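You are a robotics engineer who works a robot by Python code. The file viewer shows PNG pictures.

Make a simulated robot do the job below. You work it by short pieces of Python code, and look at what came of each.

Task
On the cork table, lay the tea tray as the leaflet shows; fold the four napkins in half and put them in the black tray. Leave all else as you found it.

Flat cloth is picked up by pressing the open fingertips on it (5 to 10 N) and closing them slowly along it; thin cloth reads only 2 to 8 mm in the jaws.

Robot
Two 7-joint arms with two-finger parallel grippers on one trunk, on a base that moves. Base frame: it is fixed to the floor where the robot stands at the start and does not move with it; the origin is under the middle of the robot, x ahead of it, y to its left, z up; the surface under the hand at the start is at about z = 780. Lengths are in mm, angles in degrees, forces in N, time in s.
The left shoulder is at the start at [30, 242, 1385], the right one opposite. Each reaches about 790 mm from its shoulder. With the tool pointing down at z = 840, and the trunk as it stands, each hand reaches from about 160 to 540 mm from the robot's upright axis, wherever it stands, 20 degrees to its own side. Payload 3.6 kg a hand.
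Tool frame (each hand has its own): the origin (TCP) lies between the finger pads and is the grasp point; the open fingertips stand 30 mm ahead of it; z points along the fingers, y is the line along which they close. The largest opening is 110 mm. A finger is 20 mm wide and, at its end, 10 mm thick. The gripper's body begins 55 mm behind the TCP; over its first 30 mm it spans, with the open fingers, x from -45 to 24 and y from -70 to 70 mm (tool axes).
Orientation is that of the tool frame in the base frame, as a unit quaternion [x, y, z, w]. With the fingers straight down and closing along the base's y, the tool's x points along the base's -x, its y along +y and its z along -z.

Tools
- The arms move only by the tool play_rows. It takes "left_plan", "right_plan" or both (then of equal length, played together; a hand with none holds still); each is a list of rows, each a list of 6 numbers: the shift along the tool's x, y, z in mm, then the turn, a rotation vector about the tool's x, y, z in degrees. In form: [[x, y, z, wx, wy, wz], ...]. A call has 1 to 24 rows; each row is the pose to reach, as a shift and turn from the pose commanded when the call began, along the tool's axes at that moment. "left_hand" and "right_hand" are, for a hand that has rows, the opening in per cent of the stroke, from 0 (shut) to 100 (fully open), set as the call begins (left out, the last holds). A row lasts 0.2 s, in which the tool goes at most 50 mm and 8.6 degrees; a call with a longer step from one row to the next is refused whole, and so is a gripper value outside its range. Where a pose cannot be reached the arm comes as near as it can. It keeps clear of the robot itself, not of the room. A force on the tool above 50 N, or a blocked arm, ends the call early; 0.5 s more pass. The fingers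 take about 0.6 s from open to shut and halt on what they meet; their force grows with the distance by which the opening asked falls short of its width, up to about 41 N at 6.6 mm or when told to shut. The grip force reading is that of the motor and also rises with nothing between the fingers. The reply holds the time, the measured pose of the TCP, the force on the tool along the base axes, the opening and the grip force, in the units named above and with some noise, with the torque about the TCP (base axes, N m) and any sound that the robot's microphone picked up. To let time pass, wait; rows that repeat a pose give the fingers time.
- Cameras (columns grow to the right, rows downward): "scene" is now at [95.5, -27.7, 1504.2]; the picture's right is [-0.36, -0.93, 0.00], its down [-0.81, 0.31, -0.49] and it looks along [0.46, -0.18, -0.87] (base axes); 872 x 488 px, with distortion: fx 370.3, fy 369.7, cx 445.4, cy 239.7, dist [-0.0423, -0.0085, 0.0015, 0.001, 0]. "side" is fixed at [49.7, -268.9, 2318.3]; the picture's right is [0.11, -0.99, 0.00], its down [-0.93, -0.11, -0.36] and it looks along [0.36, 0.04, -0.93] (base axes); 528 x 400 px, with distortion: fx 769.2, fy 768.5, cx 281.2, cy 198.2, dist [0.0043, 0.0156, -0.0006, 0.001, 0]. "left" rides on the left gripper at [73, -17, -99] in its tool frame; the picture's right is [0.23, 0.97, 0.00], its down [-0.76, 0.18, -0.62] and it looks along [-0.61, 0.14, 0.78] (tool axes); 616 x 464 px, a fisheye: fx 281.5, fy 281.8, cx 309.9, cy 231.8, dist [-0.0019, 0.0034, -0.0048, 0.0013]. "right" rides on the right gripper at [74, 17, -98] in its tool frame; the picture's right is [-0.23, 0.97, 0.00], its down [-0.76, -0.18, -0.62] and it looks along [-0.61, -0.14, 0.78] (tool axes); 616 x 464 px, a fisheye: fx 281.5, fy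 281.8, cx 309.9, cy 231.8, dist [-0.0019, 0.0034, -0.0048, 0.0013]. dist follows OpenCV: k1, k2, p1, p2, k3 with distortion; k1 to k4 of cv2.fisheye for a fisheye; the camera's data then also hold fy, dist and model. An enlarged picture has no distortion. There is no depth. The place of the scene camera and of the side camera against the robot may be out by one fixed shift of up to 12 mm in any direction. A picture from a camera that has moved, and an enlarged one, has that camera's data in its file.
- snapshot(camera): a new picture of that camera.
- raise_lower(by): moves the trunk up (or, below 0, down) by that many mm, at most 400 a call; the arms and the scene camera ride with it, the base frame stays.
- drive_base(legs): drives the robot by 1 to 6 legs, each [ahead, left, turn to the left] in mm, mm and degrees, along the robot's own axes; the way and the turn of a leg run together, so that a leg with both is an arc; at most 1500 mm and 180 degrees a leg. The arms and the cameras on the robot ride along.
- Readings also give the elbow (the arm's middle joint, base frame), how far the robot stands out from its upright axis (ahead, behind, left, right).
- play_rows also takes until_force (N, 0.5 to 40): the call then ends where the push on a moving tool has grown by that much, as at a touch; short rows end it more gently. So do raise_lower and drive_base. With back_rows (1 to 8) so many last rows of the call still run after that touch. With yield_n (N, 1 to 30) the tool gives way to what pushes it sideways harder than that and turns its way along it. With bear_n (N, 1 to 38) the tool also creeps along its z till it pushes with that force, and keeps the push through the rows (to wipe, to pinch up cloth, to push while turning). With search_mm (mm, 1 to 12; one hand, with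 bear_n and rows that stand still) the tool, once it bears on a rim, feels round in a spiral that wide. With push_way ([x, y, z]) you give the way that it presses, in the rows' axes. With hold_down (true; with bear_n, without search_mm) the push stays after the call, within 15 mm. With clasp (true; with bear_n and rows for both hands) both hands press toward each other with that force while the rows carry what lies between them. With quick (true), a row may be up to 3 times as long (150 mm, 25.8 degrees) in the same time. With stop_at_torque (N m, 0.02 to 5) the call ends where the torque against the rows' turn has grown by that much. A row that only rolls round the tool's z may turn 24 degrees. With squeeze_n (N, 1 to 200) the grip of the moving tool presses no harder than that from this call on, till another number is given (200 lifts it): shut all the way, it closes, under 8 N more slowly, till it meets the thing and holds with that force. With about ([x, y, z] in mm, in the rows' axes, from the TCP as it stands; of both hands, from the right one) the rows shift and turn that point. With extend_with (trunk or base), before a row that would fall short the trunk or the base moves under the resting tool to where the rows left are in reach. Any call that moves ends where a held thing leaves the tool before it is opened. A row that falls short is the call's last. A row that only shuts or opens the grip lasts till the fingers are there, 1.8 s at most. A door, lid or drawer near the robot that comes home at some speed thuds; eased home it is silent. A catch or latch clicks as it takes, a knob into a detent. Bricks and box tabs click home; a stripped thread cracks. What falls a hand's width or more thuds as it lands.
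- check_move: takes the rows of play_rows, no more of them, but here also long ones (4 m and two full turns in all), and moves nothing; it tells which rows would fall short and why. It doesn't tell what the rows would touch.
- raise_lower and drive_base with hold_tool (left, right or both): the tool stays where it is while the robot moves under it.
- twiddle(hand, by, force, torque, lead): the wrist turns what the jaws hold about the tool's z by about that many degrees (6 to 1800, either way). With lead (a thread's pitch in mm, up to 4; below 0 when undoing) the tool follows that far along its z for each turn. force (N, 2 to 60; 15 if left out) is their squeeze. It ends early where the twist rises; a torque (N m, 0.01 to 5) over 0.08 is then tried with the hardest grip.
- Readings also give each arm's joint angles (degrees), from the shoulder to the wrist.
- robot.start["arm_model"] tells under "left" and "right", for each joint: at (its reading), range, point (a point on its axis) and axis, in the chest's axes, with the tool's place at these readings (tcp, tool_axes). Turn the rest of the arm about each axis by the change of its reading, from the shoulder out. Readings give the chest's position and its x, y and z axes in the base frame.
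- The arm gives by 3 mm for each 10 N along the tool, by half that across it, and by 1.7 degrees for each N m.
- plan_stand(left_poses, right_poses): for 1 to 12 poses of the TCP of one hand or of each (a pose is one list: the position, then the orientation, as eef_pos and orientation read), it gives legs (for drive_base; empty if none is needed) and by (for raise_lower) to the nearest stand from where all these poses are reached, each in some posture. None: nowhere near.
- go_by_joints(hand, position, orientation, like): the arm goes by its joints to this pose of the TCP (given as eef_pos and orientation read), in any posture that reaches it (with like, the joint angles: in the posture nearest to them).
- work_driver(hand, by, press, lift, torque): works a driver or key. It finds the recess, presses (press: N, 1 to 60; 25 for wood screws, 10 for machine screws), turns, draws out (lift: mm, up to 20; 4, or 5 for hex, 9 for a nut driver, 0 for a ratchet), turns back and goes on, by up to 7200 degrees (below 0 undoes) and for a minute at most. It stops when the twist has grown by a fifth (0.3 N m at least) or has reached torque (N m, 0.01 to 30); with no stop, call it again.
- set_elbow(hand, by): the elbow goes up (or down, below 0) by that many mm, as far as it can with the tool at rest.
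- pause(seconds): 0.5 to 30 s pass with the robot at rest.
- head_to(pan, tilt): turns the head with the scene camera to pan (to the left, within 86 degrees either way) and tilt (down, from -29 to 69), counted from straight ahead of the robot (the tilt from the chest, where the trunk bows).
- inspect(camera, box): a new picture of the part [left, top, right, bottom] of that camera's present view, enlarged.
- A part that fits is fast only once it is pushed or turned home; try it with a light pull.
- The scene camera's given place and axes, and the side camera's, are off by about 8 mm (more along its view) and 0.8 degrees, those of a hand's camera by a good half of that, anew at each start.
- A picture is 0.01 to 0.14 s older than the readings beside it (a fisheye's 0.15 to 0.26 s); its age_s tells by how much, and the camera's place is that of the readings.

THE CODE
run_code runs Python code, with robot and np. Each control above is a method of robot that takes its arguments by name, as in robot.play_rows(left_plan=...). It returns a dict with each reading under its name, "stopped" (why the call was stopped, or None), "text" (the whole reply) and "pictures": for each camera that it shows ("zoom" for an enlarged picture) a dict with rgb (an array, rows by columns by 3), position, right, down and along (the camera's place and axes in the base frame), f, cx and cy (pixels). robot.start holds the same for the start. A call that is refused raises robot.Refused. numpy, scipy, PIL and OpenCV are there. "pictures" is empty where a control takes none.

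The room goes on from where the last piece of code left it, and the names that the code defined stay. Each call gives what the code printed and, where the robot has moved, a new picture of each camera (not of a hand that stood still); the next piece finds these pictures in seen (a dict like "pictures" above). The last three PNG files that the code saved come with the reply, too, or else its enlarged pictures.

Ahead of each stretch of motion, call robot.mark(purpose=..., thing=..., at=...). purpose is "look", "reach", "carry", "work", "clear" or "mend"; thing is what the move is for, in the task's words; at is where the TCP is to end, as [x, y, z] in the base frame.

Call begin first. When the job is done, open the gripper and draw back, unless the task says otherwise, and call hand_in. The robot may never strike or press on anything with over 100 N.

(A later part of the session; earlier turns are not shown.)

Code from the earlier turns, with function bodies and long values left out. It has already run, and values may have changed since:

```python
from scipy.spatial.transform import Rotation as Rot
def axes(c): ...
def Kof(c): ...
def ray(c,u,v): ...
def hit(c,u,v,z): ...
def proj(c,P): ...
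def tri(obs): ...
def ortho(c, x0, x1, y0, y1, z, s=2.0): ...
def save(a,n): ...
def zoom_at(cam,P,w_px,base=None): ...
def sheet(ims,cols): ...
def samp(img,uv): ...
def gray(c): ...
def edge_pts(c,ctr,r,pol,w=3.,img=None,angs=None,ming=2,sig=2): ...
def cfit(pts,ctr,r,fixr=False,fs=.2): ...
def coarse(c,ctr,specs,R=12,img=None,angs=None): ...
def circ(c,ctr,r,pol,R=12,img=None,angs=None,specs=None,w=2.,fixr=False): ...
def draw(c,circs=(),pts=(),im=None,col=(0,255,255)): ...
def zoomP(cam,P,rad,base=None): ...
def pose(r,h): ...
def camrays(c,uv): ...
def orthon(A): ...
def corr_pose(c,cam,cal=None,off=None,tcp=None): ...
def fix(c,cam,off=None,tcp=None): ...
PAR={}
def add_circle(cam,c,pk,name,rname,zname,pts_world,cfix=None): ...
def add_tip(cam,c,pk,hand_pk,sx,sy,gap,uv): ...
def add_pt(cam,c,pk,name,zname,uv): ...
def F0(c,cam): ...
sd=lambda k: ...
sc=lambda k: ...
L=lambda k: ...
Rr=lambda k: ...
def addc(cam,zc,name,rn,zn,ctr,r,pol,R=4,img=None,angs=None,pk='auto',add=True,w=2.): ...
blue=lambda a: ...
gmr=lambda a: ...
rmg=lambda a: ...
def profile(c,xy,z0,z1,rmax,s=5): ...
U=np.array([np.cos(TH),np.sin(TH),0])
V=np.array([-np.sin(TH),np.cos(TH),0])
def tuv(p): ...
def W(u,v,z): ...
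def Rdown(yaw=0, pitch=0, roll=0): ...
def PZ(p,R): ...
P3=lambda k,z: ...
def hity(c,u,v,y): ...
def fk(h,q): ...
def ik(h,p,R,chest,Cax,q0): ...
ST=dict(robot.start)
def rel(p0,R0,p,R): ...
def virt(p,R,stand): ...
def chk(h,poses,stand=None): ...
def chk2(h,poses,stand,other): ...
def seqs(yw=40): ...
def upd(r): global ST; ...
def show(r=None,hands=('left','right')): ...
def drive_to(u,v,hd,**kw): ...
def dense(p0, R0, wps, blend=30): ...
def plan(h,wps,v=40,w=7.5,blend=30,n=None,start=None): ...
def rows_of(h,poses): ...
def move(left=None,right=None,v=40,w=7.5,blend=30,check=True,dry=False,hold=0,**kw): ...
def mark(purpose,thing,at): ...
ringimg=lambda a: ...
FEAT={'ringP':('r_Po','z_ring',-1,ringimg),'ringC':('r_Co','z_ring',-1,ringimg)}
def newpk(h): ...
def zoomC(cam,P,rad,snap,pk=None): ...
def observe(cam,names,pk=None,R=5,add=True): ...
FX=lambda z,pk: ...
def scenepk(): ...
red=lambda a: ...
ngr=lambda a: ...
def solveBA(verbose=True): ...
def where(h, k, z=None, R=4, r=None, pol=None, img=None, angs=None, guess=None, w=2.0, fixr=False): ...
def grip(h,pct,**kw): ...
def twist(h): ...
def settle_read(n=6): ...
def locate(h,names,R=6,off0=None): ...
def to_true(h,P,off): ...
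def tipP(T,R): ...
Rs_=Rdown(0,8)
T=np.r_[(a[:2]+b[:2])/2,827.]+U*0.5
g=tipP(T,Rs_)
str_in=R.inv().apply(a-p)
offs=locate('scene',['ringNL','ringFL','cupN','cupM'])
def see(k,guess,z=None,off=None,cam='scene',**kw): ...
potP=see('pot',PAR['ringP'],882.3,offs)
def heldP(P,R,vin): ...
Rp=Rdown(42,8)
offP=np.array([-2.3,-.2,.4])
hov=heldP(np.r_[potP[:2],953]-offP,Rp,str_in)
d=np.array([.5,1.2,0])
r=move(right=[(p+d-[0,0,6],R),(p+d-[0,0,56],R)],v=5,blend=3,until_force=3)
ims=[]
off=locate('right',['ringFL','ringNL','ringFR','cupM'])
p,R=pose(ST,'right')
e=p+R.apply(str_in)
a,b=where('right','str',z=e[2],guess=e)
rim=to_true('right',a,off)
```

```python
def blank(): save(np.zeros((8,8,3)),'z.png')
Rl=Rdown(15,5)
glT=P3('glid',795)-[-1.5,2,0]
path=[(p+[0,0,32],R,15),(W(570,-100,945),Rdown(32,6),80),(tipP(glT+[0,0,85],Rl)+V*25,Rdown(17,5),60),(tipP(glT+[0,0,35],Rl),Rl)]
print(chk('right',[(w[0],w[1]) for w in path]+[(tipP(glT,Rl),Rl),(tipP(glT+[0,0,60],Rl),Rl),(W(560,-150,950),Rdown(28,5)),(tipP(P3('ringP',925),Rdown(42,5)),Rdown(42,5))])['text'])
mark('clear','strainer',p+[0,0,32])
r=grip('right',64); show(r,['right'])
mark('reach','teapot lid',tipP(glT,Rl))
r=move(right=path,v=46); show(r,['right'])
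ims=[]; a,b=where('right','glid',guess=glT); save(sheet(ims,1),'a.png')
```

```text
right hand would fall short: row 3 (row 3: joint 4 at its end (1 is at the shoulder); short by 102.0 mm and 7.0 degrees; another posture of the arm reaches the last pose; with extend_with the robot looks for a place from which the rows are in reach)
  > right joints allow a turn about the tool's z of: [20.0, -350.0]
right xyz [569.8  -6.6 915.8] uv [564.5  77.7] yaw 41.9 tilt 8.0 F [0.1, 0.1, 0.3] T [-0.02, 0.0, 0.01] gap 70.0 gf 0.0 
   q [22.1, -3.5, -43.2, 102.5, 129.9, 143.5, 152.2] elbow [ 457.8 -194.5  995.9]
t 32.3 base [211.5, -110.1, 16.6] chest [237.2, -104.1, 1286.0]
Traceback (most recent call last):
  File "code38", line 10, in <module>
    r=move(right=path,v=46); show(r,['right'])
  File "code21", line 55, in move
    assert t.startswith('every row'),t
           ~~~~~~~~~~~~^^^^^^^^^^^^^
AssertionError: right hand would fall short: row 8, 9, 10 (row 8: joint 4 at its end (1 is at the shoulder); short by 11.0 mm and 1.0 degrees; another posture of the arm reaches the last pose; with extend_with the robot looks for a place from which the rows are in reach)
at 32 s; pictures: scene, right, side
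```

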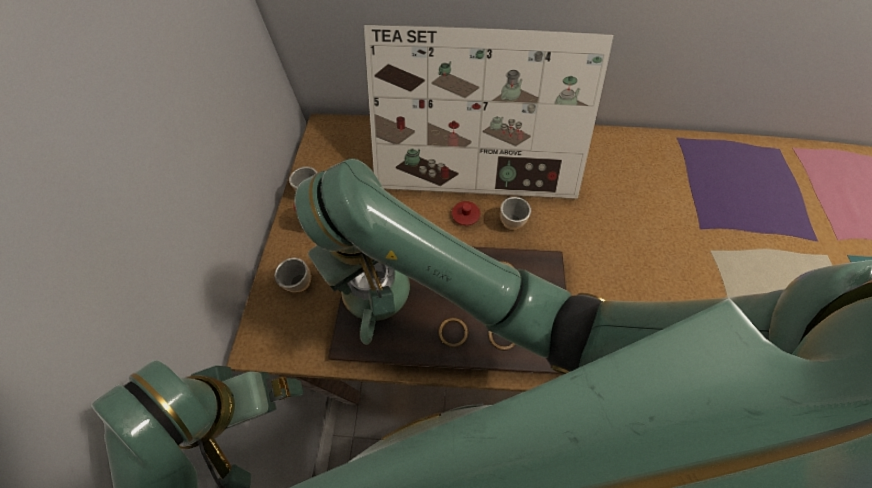

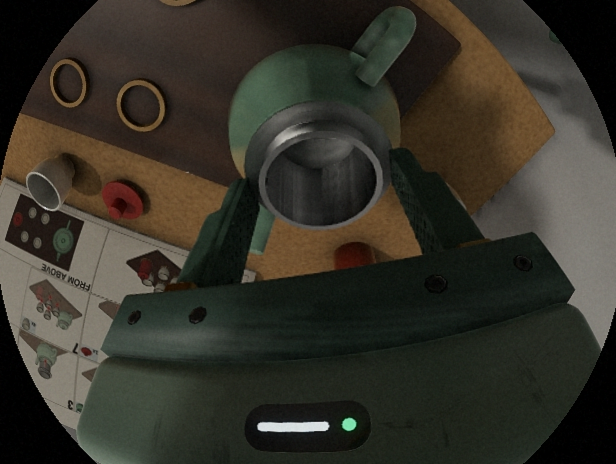

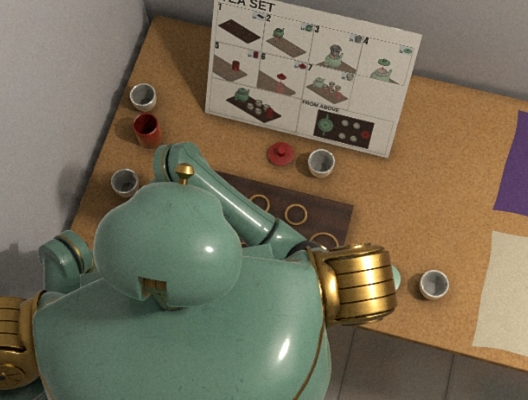

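```python
p,R=pose(ST,'right'); Rl=Rdown(15,0)
path=[(p+[0,0,32],R,15),(W(595,-70,940),Rdown(34,4),80),(W(580,-270,870),Rdown(20,0),60),(tipP(glT+[0,0,28],Rl),Rl)]
t=chk('right',[(w[0],w[1]) for w in path]+[(tipP(glT,Rl),Rl),(tipP(glT+[0,0,30],Rl),Rl),(W(590,-220,880),Rdown(25)),(W(585,-50,950),Rdown(38,0)),(tipP(P3('ringP',925),Rdown(42,0)),Rdown(42,0))])['text']; print(t)
assert t.startswith('every')
mark('reach','teapot lid',tipP(glT,Rl))
r=move(right=path,v=46); show(r,['right'])
ims=[]; a,b=where('right','glid',guess=glT); save(sheet(ims,1),'a.png')
```

```text
every row is in reach
  > right joints allow a turn about the tool's z of: [20.0, -310.0]
right xyz [ 477.4 -419.5  853.8] uv [ 534.2 -344.3] yaw 14.9 tilt 0.3 F [0.3, 0.3, 0.1] T [-0.03, 0.04, 0.01] gap 70.0 gf 0.0 
   q [-28.0, 0.8, 28.7, 132.0, 149.3, 128.9, 122.8] elbow [ 246.3 -356.5 1007. ]
t 35.2 base [211.5, -110.1, 16.6] chest [237.2, -104.4, 1285.7]
right glid at [ 474.6 -421.8  788. ] r 33.49 (33.80) n 90 | by size [ 475.2 -421.8  786.5] | from TCP [ -2.8  -2.3 -65.8]
at 35 s; pictures: scene, right, side, a.png
```

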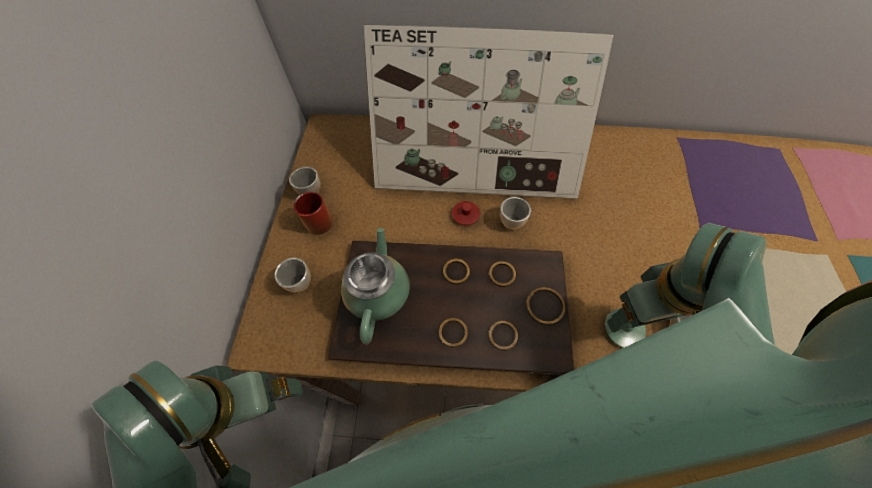

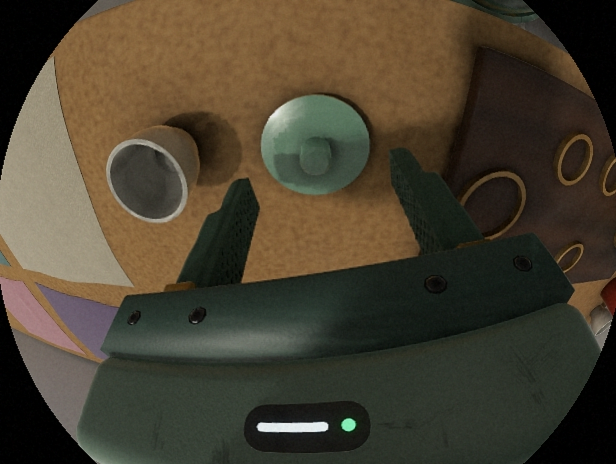

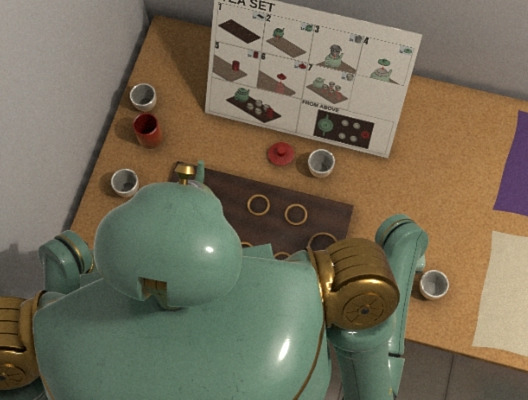

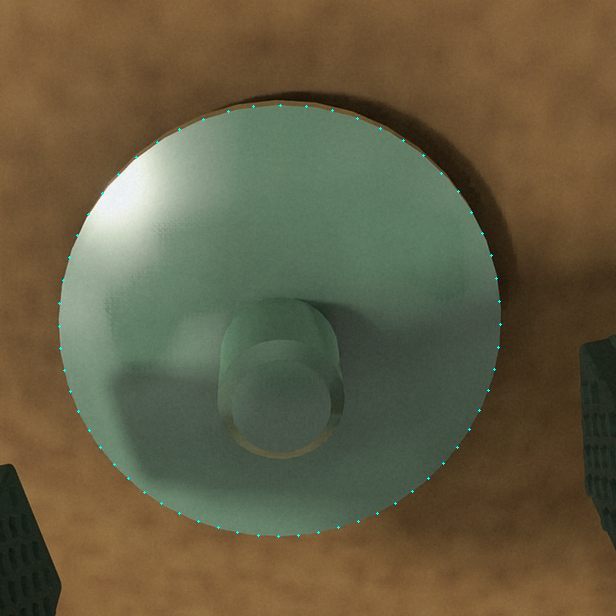

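```python
g=tipP([474.9,-421.8,794.3],Rl)
mark('reach','teapot lid',g)
r=move(right=[(g+[0,0,14],Rl),(g,Rl)],v=18,blend=8,right_hand=32)
r=grip('right',0,squeeze_n=20); show(r,['right'])
ims=[]; a,b=where('right','glid',z=787.3,guess=g,angs=list(range(120,260,3))+list(range(-30,40,3))); save(sheet(ims,1),'a.png')
p,R=pose(ST,'right'); gl_in=R.inv().apply(a-p); print(gl_in)
offs=locate('scene',['ringNL','ringFL','cupN','cupM']); ims=[]
strP=see('str',rim,897,offs); save(ims[0],'b.png')
```

```text
> right joints allow a turn about the tool's z of: [0.0, -310.0]
right xyz [ 474.7 -421.9  824.6] uv [ 531.8 -347.1] yaw 15.0 tilt 0.5 F [0.1, 0.1, 0.0] T [-0.01, 0.02, 0.0] gap 16.7 gf 19.1 
   q [-25.0, -5.5, 32.2, 126.5, 148.9, 122.7, 118.3] elbow [ 245.2 -321.4 1000.1]
t 37.8 base [211.5, -110.1, 16.6] chest [237.1, -104.3, 1286.0]
right glid at [ 477.3 -421.3  787.3] r 34.04 (33.80) n 63 | by size [ 476.8 -421.3  788.2] | from TCP [  2.6   0.6 -37.3]
[-2.8  0.1 37.3]
   ringNL [-0.1 -0.6] r 23.28/23.31 90;   ringFL [-0.2 -0.7] r 23.29/23.31 90;   cupN [-0.2 -1. ] r 27.77/27.82 85;   cupM [-0.3 -0.6] r 27.80/27.82 90;
 off [-0.19  0.19  0.41  0.04 -0.02  0.03] rms 0.06
scene str [568.2  -6.3 897. ] r 26.61 (26.65) n 90
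at 38 s; pictures: scene, right, side, a.png, b.png
```

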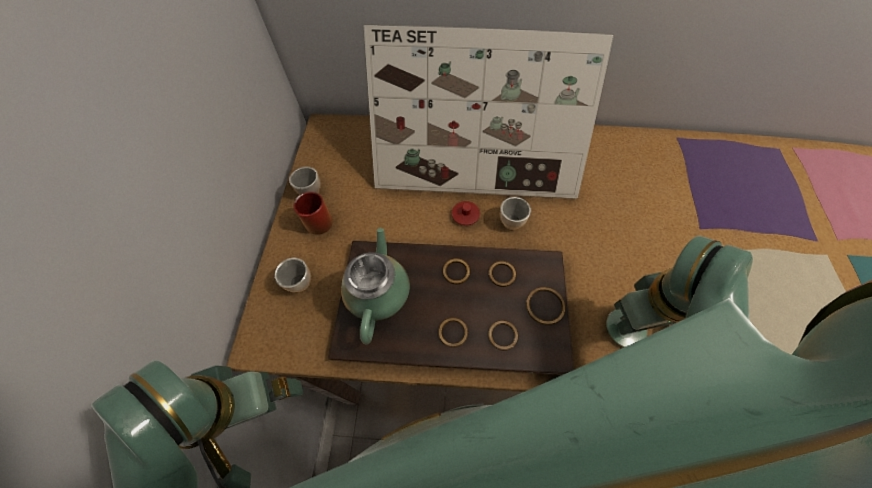

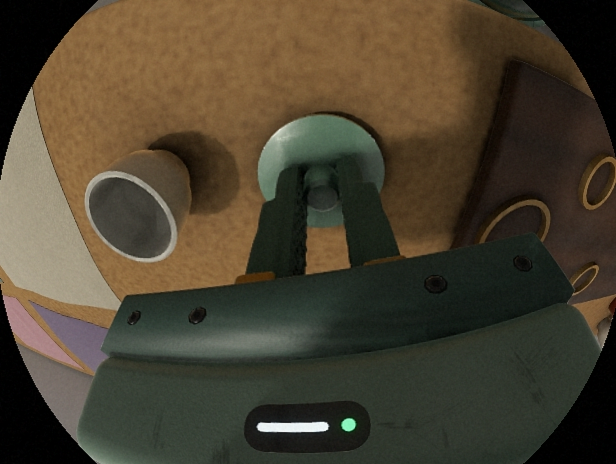

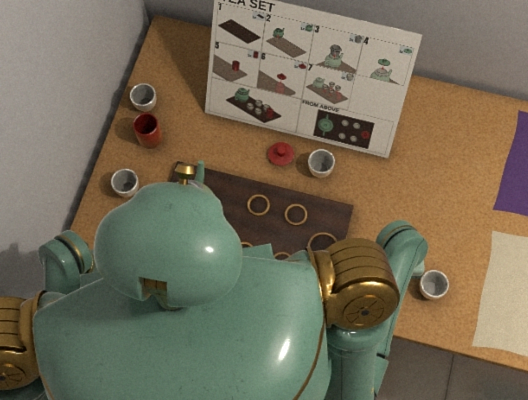

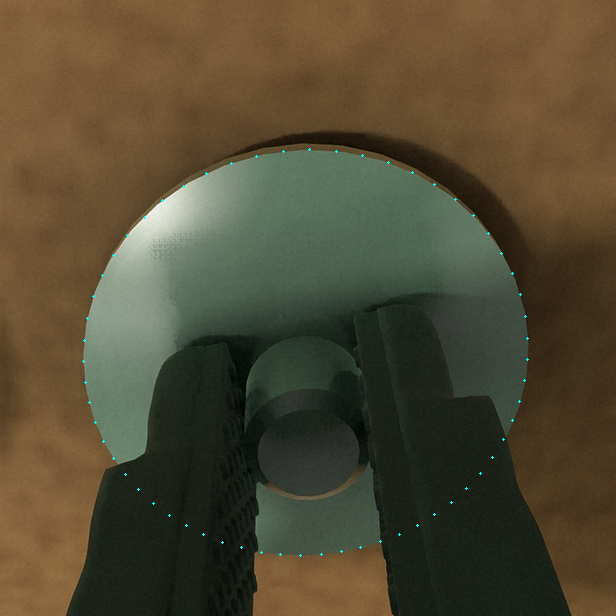

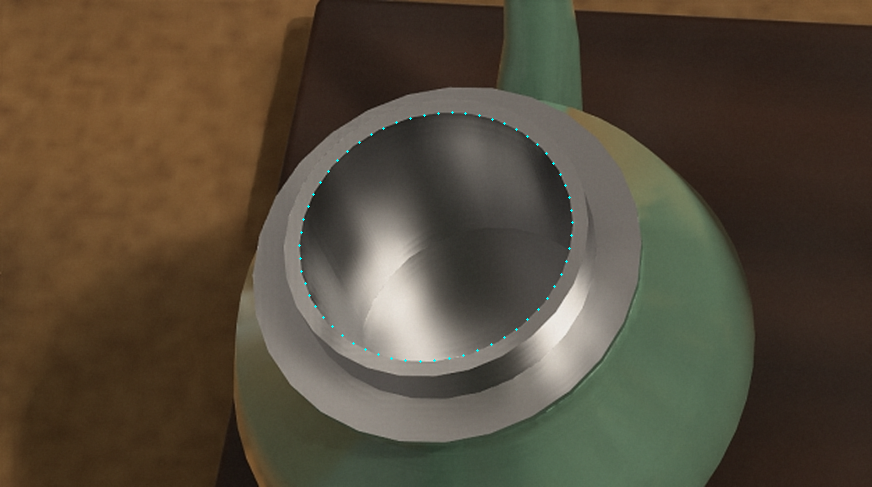

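```python
Rp=Rdown(42,0); gl_in=np.array([-2.5,.1,36.9])
hov=heldP(np.r_[strP[:2],916]-np.array([-2.3,-1.5,0]),Rp,gl_in)
mark('carry','teapot lid',hov-[0,0,16])
r=move(right=[(p+[0,0,32],R,20),(W(590,-220,895),Rdown(25),80),(hov+W(15,-105,7),Rdown(38,0),50),(hov,Rp)],v=40); show(r,['right'])
ims=[]; off=locate('right',['ringFL','ringNL','ringFR','cupM'])
p,R=pose(ST,'right'); e=p+R.apply(gl_in); a,b=where('right','glid',z=e[2],guess=e,angs=list(range(140,290,3))+list(range(0,65,3)),pol=0)
rim=to_true('right',a,off); print('lid true',rim,'str',strP)
save(sheet(ims[-1:],1),'a.png')
```

```text
> right joints allow a turn about the tool's z of: [20.0, -340.0]
right xyz [567.5  -6.1 951.6] uv [562.2  77.8] yaw 42.1 tilt 0.3 F [0.1, 0.3, -0.4] T [-0.04, 0.01, 0.0] gap 16.7 gf 19.1 
   q [38.3, 2.5, -53.6, 100.2, 142.0, 159.0, 156.3] elbow [ 537.9 -189.7 1035. ]
t 40.9 base [211.5, -110.1, 16.6] chest [237.3, -104.3, 1285.8]
   ringFL [2.9 3.8] r 23.27/23.31 90;   ringNL [2.9 3.1] r 23.28/23.31 65;   ringFR [3.4 4. ] r 23.24/23.31 90;   cupM [3.3 4.7] r 27.67/27.82 85;
 off [-2.02 -2.98 -0.13 -0.18  0.06 -0.36] rms 0.11
right glid at [569.5  -5.  914.7] r 34.04 (33.80) n 52 | by size [569.   -5.2 915.6] | from TCP [  2.    1.1 -36.9]
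lid true [567.4  -8.1 914.6] str [568.2  -6.3 897. ]
at 41 s; pictures: scene, right, side, a.png
```

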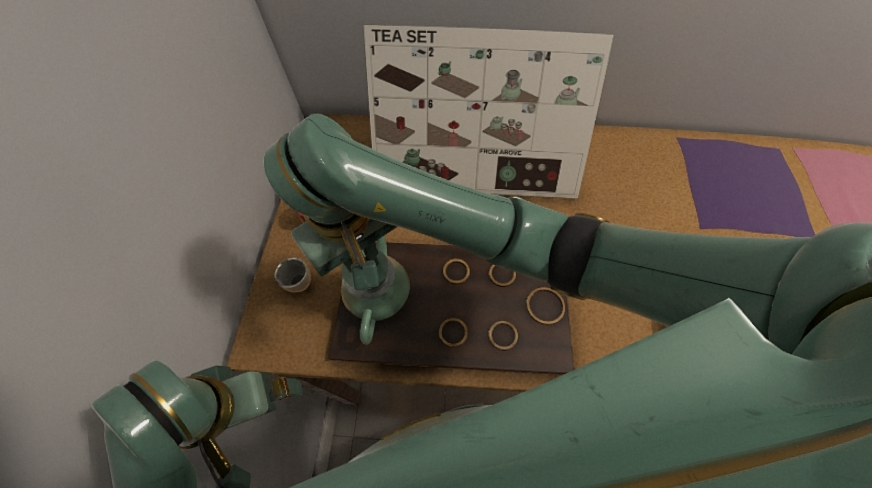

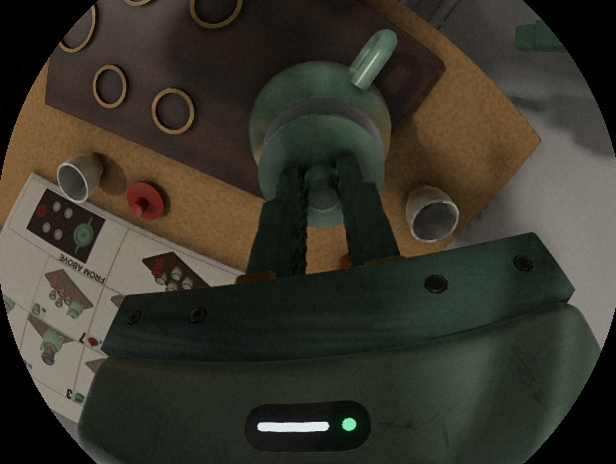

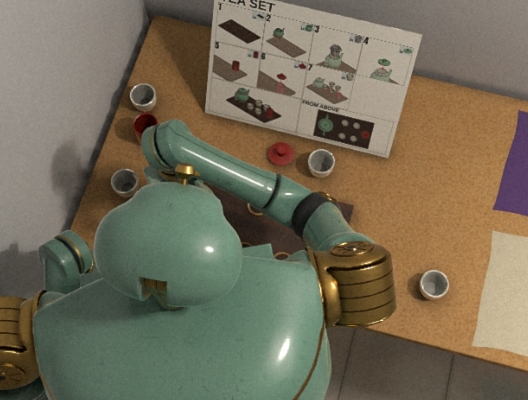

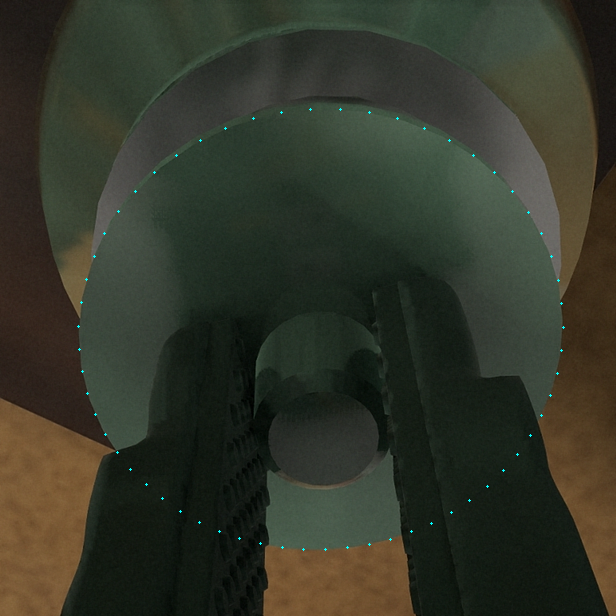

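```python
ims=[]
f1,_=where('right','str',z=884.3,r=38.5,guess=strP-off[:3],pol=1,img=lambda a:(a[...,1]-a[...,0])*3,angs=list(range(135,295,3)),fixr=True)
save(sheet(ims,1),'a.png')
d1=f1-a; d2=strP-rim; print(d1,d2)
d=np.r_[(d1[:2]+d2[:2])/2,0]; assert np.linalg.norm((d1-d2)[:2])<1.5
mark('carry','teapot lid',p+d-[0,0,15])
r=move(right=[(p+d-[0,0,4],R),(p+d-[0,0,18],R)],v=4,blend=3,until_force=3); show(r,['right'])
```

```text
right str at [570.8  -3.  884.3] r 38.50 (38.50) n 42 | by size [570.8  -3.  884.3] | from TCP [  3.3   3.1 -67.3]
[  1.3   2.  -30.4] [  0.8   1.8 -17.6]
  > right joints allow a turn about the tool's z of: [30.0, -350.0]
right xyz [569.1  -3.8 934.3] uv [563.4  80.4] yaw 42.2 tilt 0.2 F [0.4, 0.0, 0.5] T [0.01, 0.03, 0.01] gap 16.7 gf 19.0 
   q [34.1, 0.1, -50.2, 97.9, 137.8, 156.4, 153.1] elbow [ 516.3 -186.6 1022.9]
t 42.3 base [211.5, -110.1, 16.6] chest [237.1, -104.0, 1285.8]
at 42 s; pictures: scene, right, side, a.png
```

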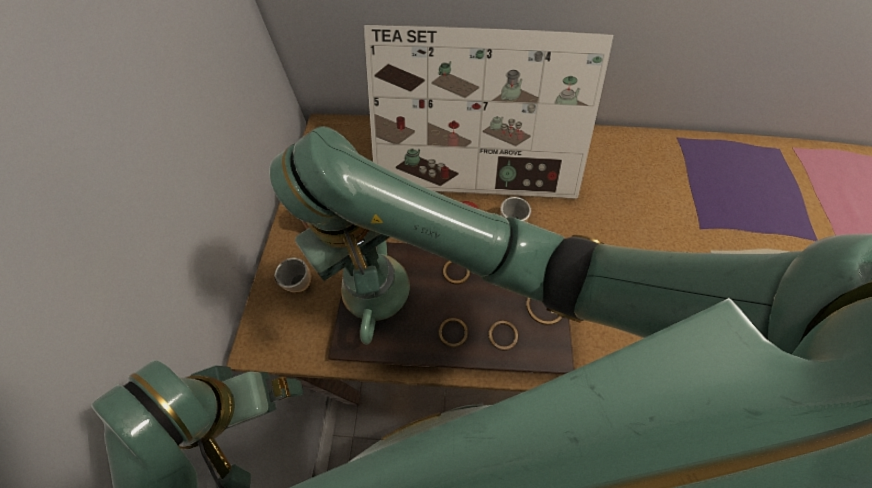

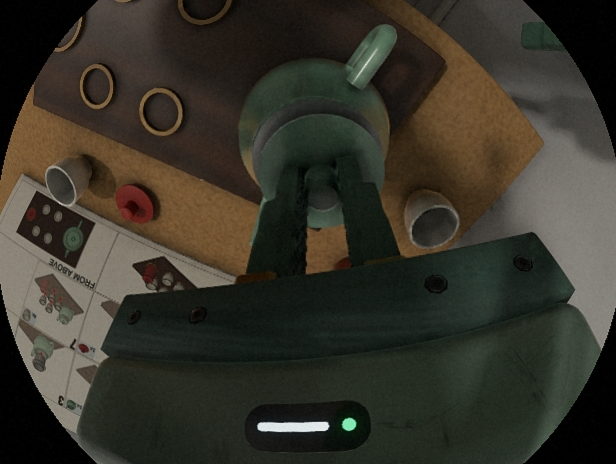

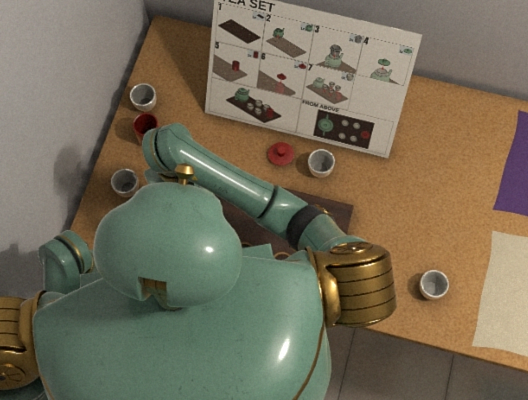

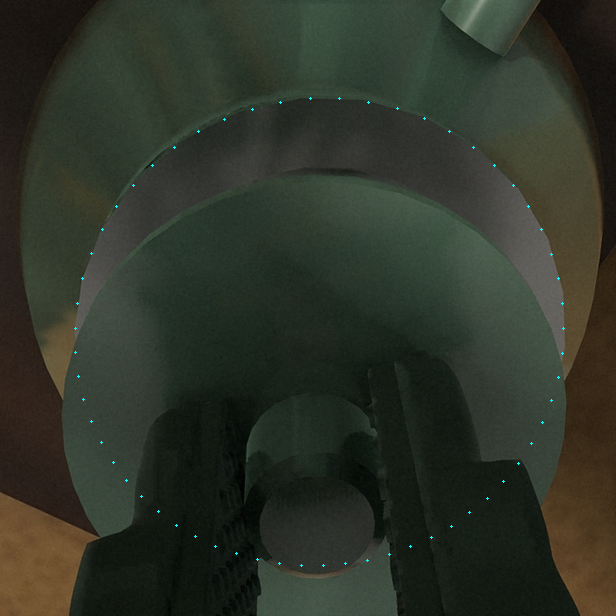

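```python
def chkboth(h,poses,stand,other):
    return chk2(h,poses,stand,virt(*other,stand))['text']
def seq2():
    return [('left','caddy',[(W(730,-82,930),Rdown(-15,12)),(P3('ringC',905),Rdown(-35,12)),(P3('ringC',875),Rdown(-35,12)),(P3('ringC',915),Rdown(-35,12))]),
     ('left','rlid',[(P3('rlid',870),Rdown(-15,0)),(P3('rlid',824),Rdown(-15,0)),(W(690,-120,920),Rdown(-25,0)),(P3('ringC',920),Rdown(-35,0)),(P3('ringC',900),Rdown(-35,0)),(P3('ringC',935),Rdown(-35,0))]),
     ('left','cupN',[(W(690,60,950),Rdown(0)),(P3('cupN',900),Rdown(10)),(P3('cupN',838),Rdown(10)),(W(700,120,900),Rdown(0)),(W(620,-55,880),Rdown(-10)),(P3('ringNL',854),Rdown(-10))]),
     ('left','cupF',[(W(700,150,930),Rdown(15,10)),(P3('cupF',880),Rdown(30,20)),(P3('cupF',836),Rdown(30,20)),(W(730,60,900),Rdown(0,20)),(P3('ringFL',854),Rdown(-10,20))]),
     ('right','cupR',[(P3('cupR',900),Rdown(0)),(P3('cupR',838),Rdown(0)),(W(490,-300,880),Rdown(10)),(P3('ringNR',880),Rdown(20)),(P3('ringNR',854),Rdown(20))]),
     ('right','cupM',[(P3('cupM',900),Rdown(10)),(P3('cupM',838),Rdown(10)),(P3('ringFR',880),Rdown(20)),(P3('ringFR',854),Rdown(20))])]
for stand in [(230,-150,0,-100),(210,-150,-5,-100),(200,-130,-10,-100),(190,-160,0,-100),(215,-170,0,-100)]:
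    print(stand)
    for h,nm,ps in seq2():
        t=chkboth(h,ps,stand,(W(540,-450,900),Rdown(0)) if h=='left' else (W(600,200,930),Rdown(0)))
        if not t.startswith('every'): print('  ',nm,t[:150])
```

```text
(230, -150, 0, -100)
(210, -150, -5, -100)
   cupM right hand would fall short: row 2 (row 2: joint 2, 5, 7 at its end (1 is at the shoulder); short by 21.0 mm and 0.0 degrees; another posture of the a
(200, -130, -10, -100)
   cupM right hand would fall short: row 1, 2, 3 (row 1: joint 2, 5 at its end (1 is at the shoulder); short by 12.0 mm and 0.0 degrees; another posture of th
(190, -160, 0, -100)
   cupM right hand would fall short: row 2 (row 2: joint 2, 7 at its end (1 is at the shoulder); short by 22.0 mm and 0.0 degrees; another posture of the arm 
(215, -170, 0, -100)
at 42 s; pictures: scene, side
```

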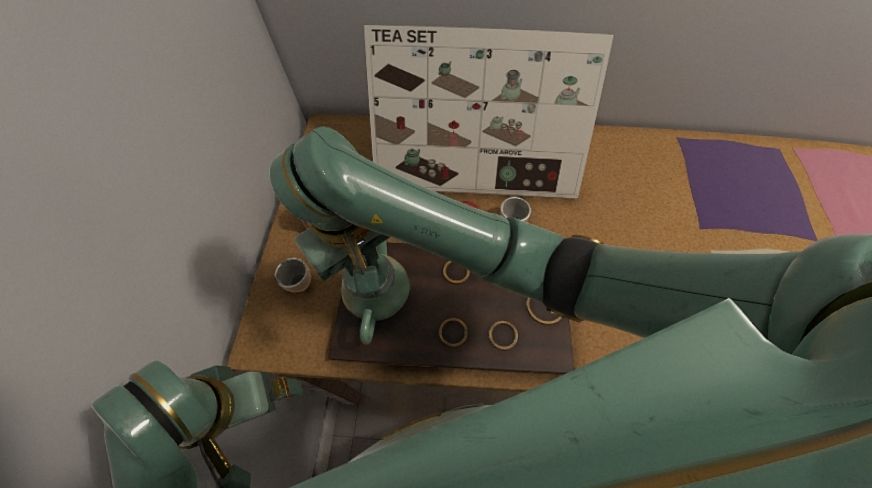

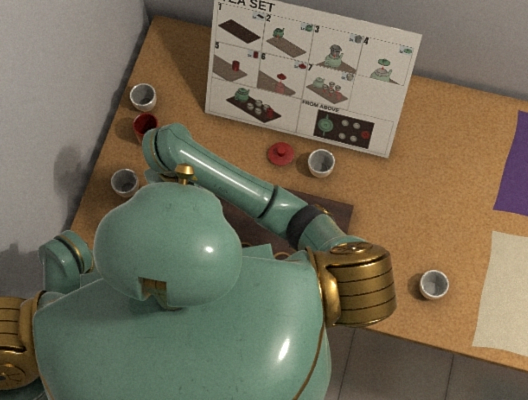

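```python
p,R=pose(ST,'right'); Rc=Rdown(15,12); offL=np.array([1.,-.6,0])
cadT=P3('caddy',822)-offL
rp=[(p+[0,0,32],R,12),(W(600,-60,960),Rdown(34),60),(W(628,-200,905),Rdown(25))]
lp=[(W(440,222,900),Rdown(22,10),60),(W(620,225,915),Rdown(17,12),60),(tipP(cadT+[0,0,45],Rc),Rc)]
move(left=lp,right=rp,v=42,dry=True); print(chk('left',[(w[0],w[1]) for w in lp]+[(tipP(cadT,Rc),Rc)])['text'])
mark('clear','teapot lid',p+[0,0,32])
r=grip('right',32); show(r,['right'])
mark('reach','tea caddy',tipP(cadT,Rc))
r=move(left=lp,right=rp,v=42,left_hand=70); show(r)
ims=[]; a,b=where('left','caddy',guess=cadT); save(sheet(ims,1),'a.png')
```

```text
10 every row is in reach
every row is in reach
  > right joints allow a turn about the tool's z of: [30.0, -350.0]
right xyz [569.4  -3.7 933.9] uv [563.7  80.5] yaw 42.2 tilt 0.2 F [0.1, 0.2, 0.3] T [-0.02, 0.01, 0.0] gap 34.7 gf 0.1 
   q [34.1, 0.0, -50.2, 97.8, 137.8, 156.3, 153.1] elbow [ 516.1 -185.8 1023.1]
t 42.8 base [211.5, -110.1, 16.6] chest [237.3, -104.1, 1285.8]
  > left joints allow a turn about the tool's z of: [340.0, -20.0]
  > right joints allow a turn about the tool's z of: [50.0, -330.0]
left xyz [731.7 114.2 896.9] uv [706.8 221.1] yaw 15.1 tilt 11.7 F [-0.1, 0.2, 0.0] T [-0.03, -0.03, 0.01] gap 76.8 gf 0.1 
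   q [40.5, -14.5, -10.5, 62.2, 138.9, 107.8, 151.7] elbow [ 383.2  168.5 1059. ]
right xyz [ 589.7 -291.9  904.3] uv [ 626.4 -201.5] yaw 24.7 tilt 0.3 F [0.0, 0.1, -0.1] T [-0.01, 0.01, 0.01] gap 34.7 gf 0.1 
   q [0.2, 27.9, -9.5, 125.5, 148.2, 148.7, 144.5] elbow [ 438.1 -402.6 1005. ]
t 45.4 base [211.4, -110.1, 16.6] chest [237.4, -104.2, 1285.6]
left caddy at [738.8 115.1 847.2] r 23.55 (23.75) n 81 | by size [739.6 115.4 846.2] | from TCP [  7.1   0.9 -49.7]
at 45 s; pictures: scene, right, left, side, a.png
```

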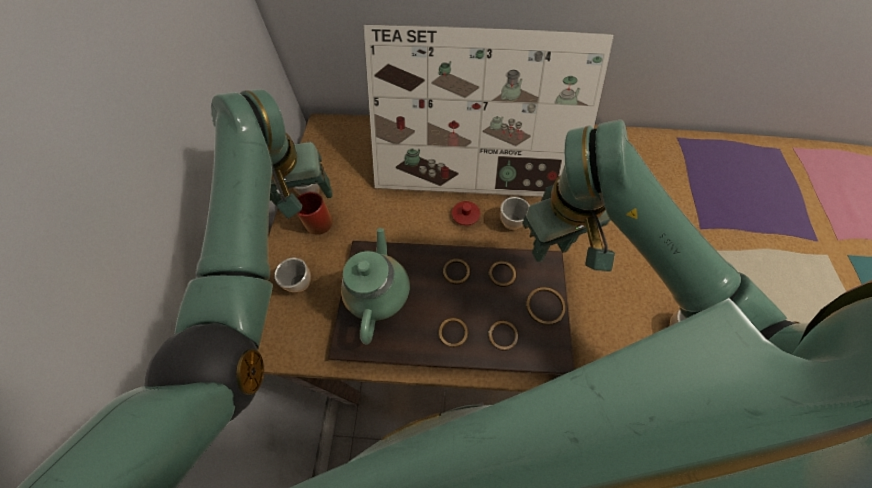

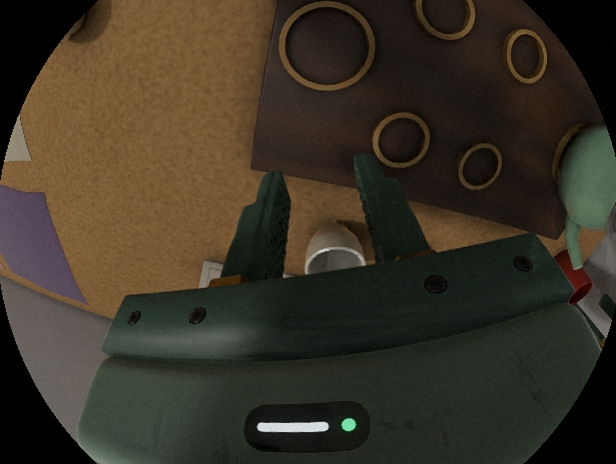

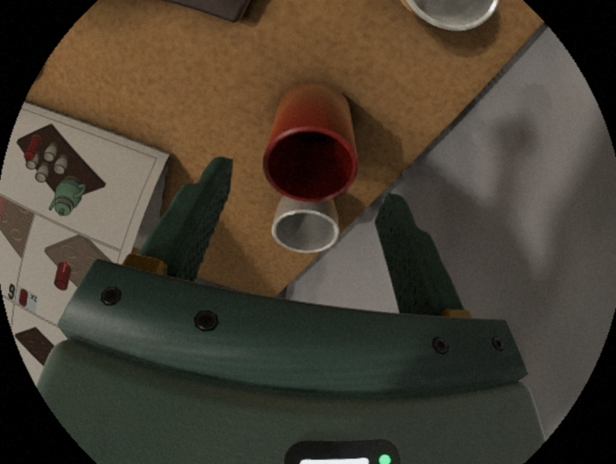

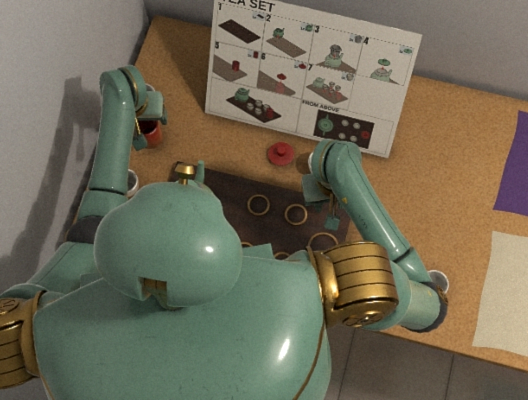

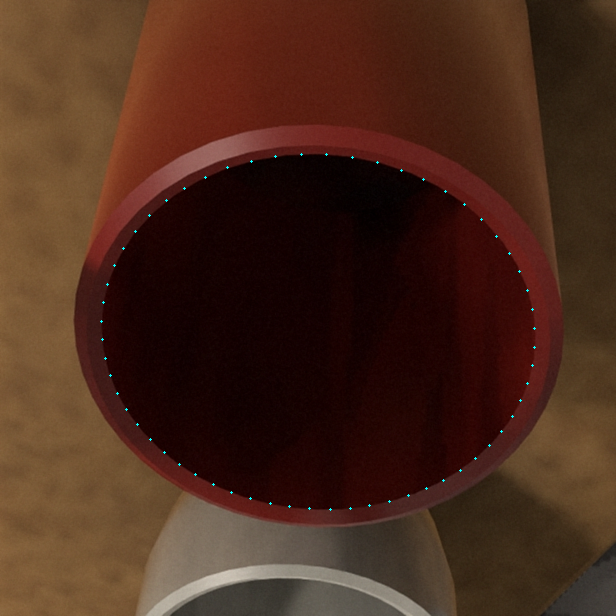

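```python
cad=np.r_[(a[:2]+b[:2])/2,846.8]
ims=[]; offr=locate('right',['ringC','ringFR','ringFL'])
snap=robot.snapshot(camera='right')['pictures']['right']; c1=fix(zoomC('right',P3('ringP',860),75,snap),'right',offr,pose(ST,'right')[0])
snap=robot.snapshot(camera='scene')['pictures']['scene']; c2=fix(zoomC('scene',P3('ringP',880),60,snap),'scene',offs,np.array(ST['chest position']))
save(sheet([profile(c1,PAR['ringP'],770,940,75,4),draw(c2,[(np.r_[strP[:2],899],33.8)])],2),'b.png')
g=cad-[0,0,12]-Rc.apply([0,0,18])
mark('reach','tea caddy',g)
r=move(left=[(g+[0,0,22],Rc),(g,Rc)],v=22,blend=8)
r=grip('left',0,squeeze_n=22); show(r,['left'])
ims=[]; a,b=where('left','caddy',z=846.8,guess=cad); save(sheet(ims,1),'a.png')
p,R=pose(ST,'left'); cad_in=R.inv().apply(a-p); print(cad_in)
```

```text
ringC [ 1.4 -2.3] r 32.16/32.22 90;   ringFR [ 1.  -2.7] r 23.11/23.31 90;   ringFL [ 0.8 -3.7] r 23.00/23.31 88;
 off [-1.58  1.47  0.62  0.44 -0.11  0.04] rms 0.11
  > left joints allow a turn about the tool's z of: [340.0, -10.0]
left xyz [735.5 114.8 851.9] uv [710.5 222.3] yaw 15.2 tilt 12.1 F [-0.3, -0.1, 0.1] T [0.01, -0.02, 0.01] gap 53.0 gf 19.4 
   q [41.0, -16.3, -5.5, 52.0, 141.3, 94.1, 156.2] elbow [ 387.2  163.1 1063. ]
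t 48.1 base [211.5, -110.1, 16.6] chest [237.4, -104.3, 1285.6]
left caddy at [739.  115.  846.8] r 23.46 (23.75) n 81 | by size [740.  115.3 845.8] | from TCP [ 3.5  0.2 -5.1]
[-2.3 -0.2  5.7]
at 48 s; pictures: scene, left, side, b.png, a.png
```

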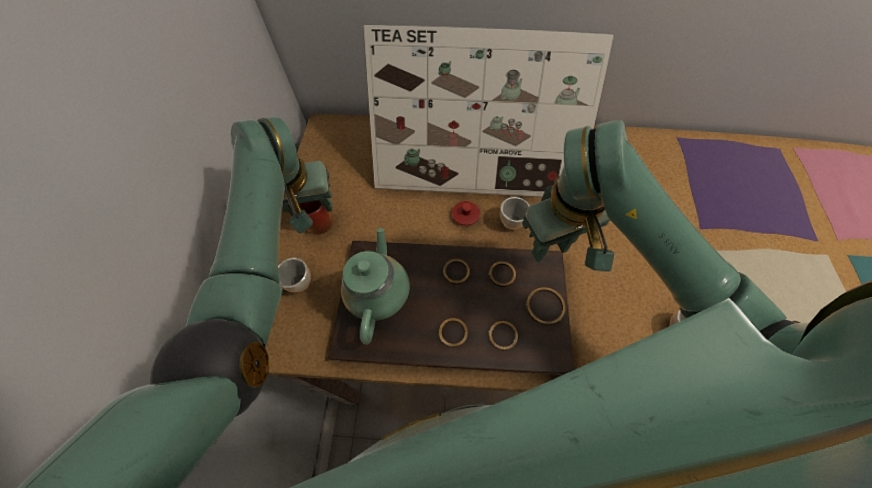

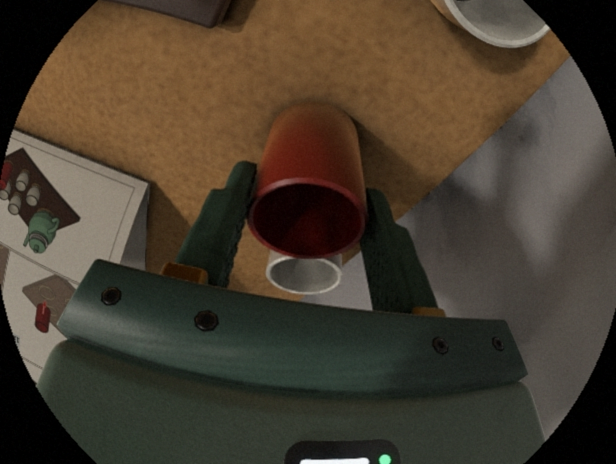

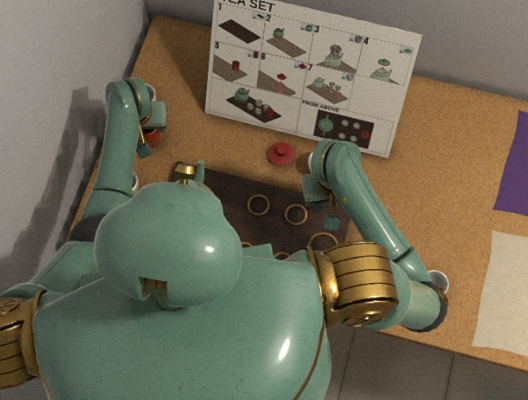

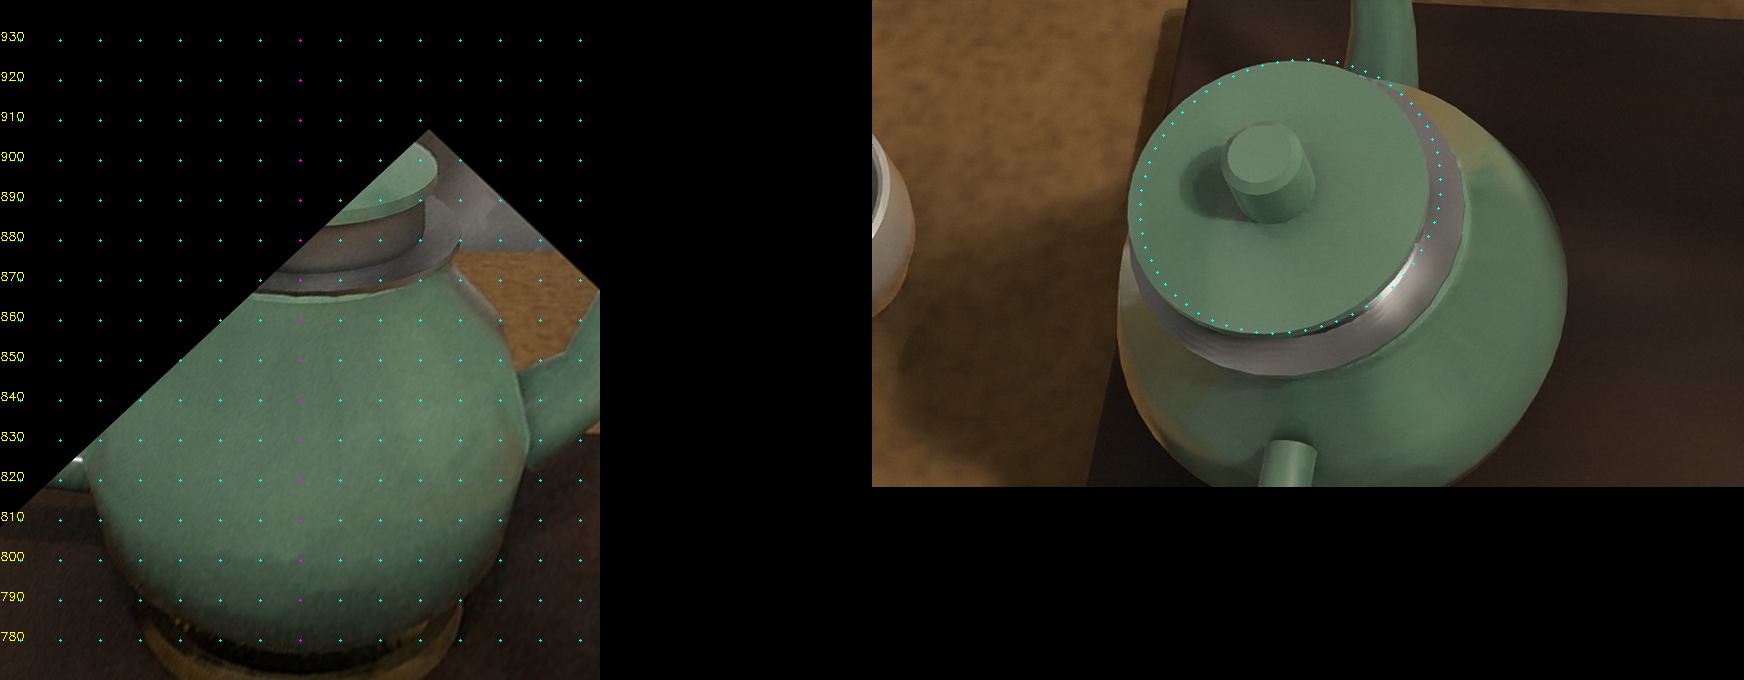

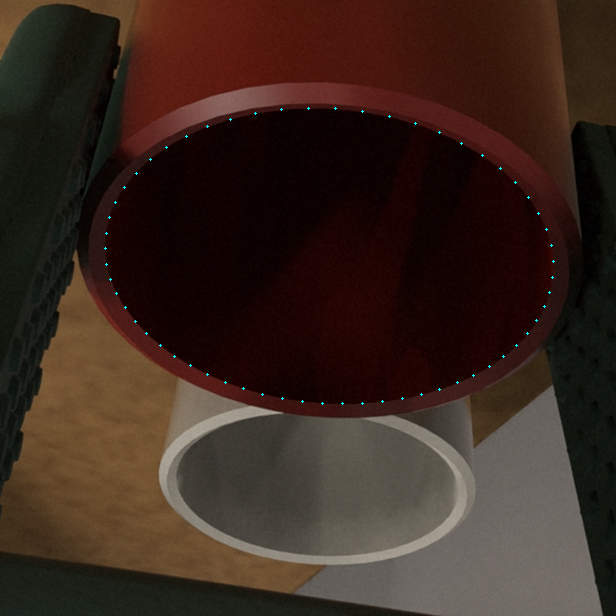

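```python
def sweep(P,u,v,hd,n=6):
    x,y,h=ST['robot x, y, heading']; b0=np.array([x,y,0]); loc=Rot.from_euler('z',-h,degrees=True).apply(np.array(P)-b0); th=hd-8.5-h
    a=Rot.from_euler('z',-(h+th/2),degrees=True).apply(W(u,v,0)-b0)/np.sinc(th/360); out=[]
    for s in np.linspace(0,1,n):
        b=b0+Rot.from_euler('z',h+th*s/2,degrees=True).apply(a*s*np.sinc(th*s/360)); out.append(tuv(b+Rot.from_euler('z',h+th*s,degrees=True).apply(loc)))
    return np.array(out)
tg=W(668,196,935); print(sweep(tg,225,-160,0)); print(sweep(pose(ST,'right')[0],225,-160,0))
mark('carry','tea caddy',P3('ringC',868))
r=move(left=[(p+[0,0,55],R,25),(tg,Rc)],v=34); show(r,['left'])
assert not r['stopped']
print(sweep(ST['left_elbow'],225,-160,0))
r=drive_to(225,-160,0); show(r)
```

```text
[[668.  196.  935. ]
 [693.1 139.9 935. ]
 [713.1  81.7 935. ]
 [728.   22.1 935. ]
 [737.6 -38.6 935. ]
 [741.8 -99.9 935. ]]
[[ 626.4 -201.4  904.2]
 [ 616.8 -252.4  904.2]
 [ 602.8 -302.3  904.2]
 [ 584.5 -350.9  904.2]
 [ 562.  -397.6  904.2]
 [ 535.5 -442.2  904.2]]
  > left joints allow a turn about the tool's z of: [340.0, -10.0]
left xyz [688.8  95.1 934.3] uv [667.2 195.9] yaw 14.9 tilt 12.1 F [-0.4, -0.1, -0.7] T [0.02, -0.07, 0.02] gap 53.0 gf 19.8 
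   q [33.6, -11.4, -18.4, 82.1, 132.1, 126.9, 145.6] elbow [ 352.9  169.  1032.9]
t 49.4 base [211.5, -110.1, 16.6] chest [237.6, -104.1, 1285.4]
[[ 352.9  169.  1032.9]
 [ 376.8  140.6 1032.9]
 [ 398.1  110.1 1032.9]
 [ 416.7   77.9 1032.9]
 [ 432.4   44.2 1032.9]
 [ 445.     9.3 1032.9]]
left xyz [ 719.1 -205.6  934.6] uv [741.6 -97.1] yaw -9.8 tilt 12.1 F [-0.4, -0.1, -0.3] T [0.01, -0.06, 0.03] gap 53.0 gf 19.2 
   q [33.7, -11.4, -18.4, 82.0, 132.2, 126.9, 145.6] elbow [ 444.6    9.  1033.2]
right xyz [ 467.  -514.6  904.4] uv [ 537.9 -439.9] yaw -0.1 tilt 0.2 F [0.1, 0.5, -0.2] T [-0.06, 0.01, 0.01] gap 34.7 gf 0.2 
   q [0.4, 27.8, -9.7, 125.4, 148.1, 148.9, 144.6] elbow [ 282.9 -545.2 1004.9]
t 51.1 base [198.5, -196.1, -8.2] chest [225.6, -196.8, 1285.3]
at 51 s; pictures: scene, right, left, side
```

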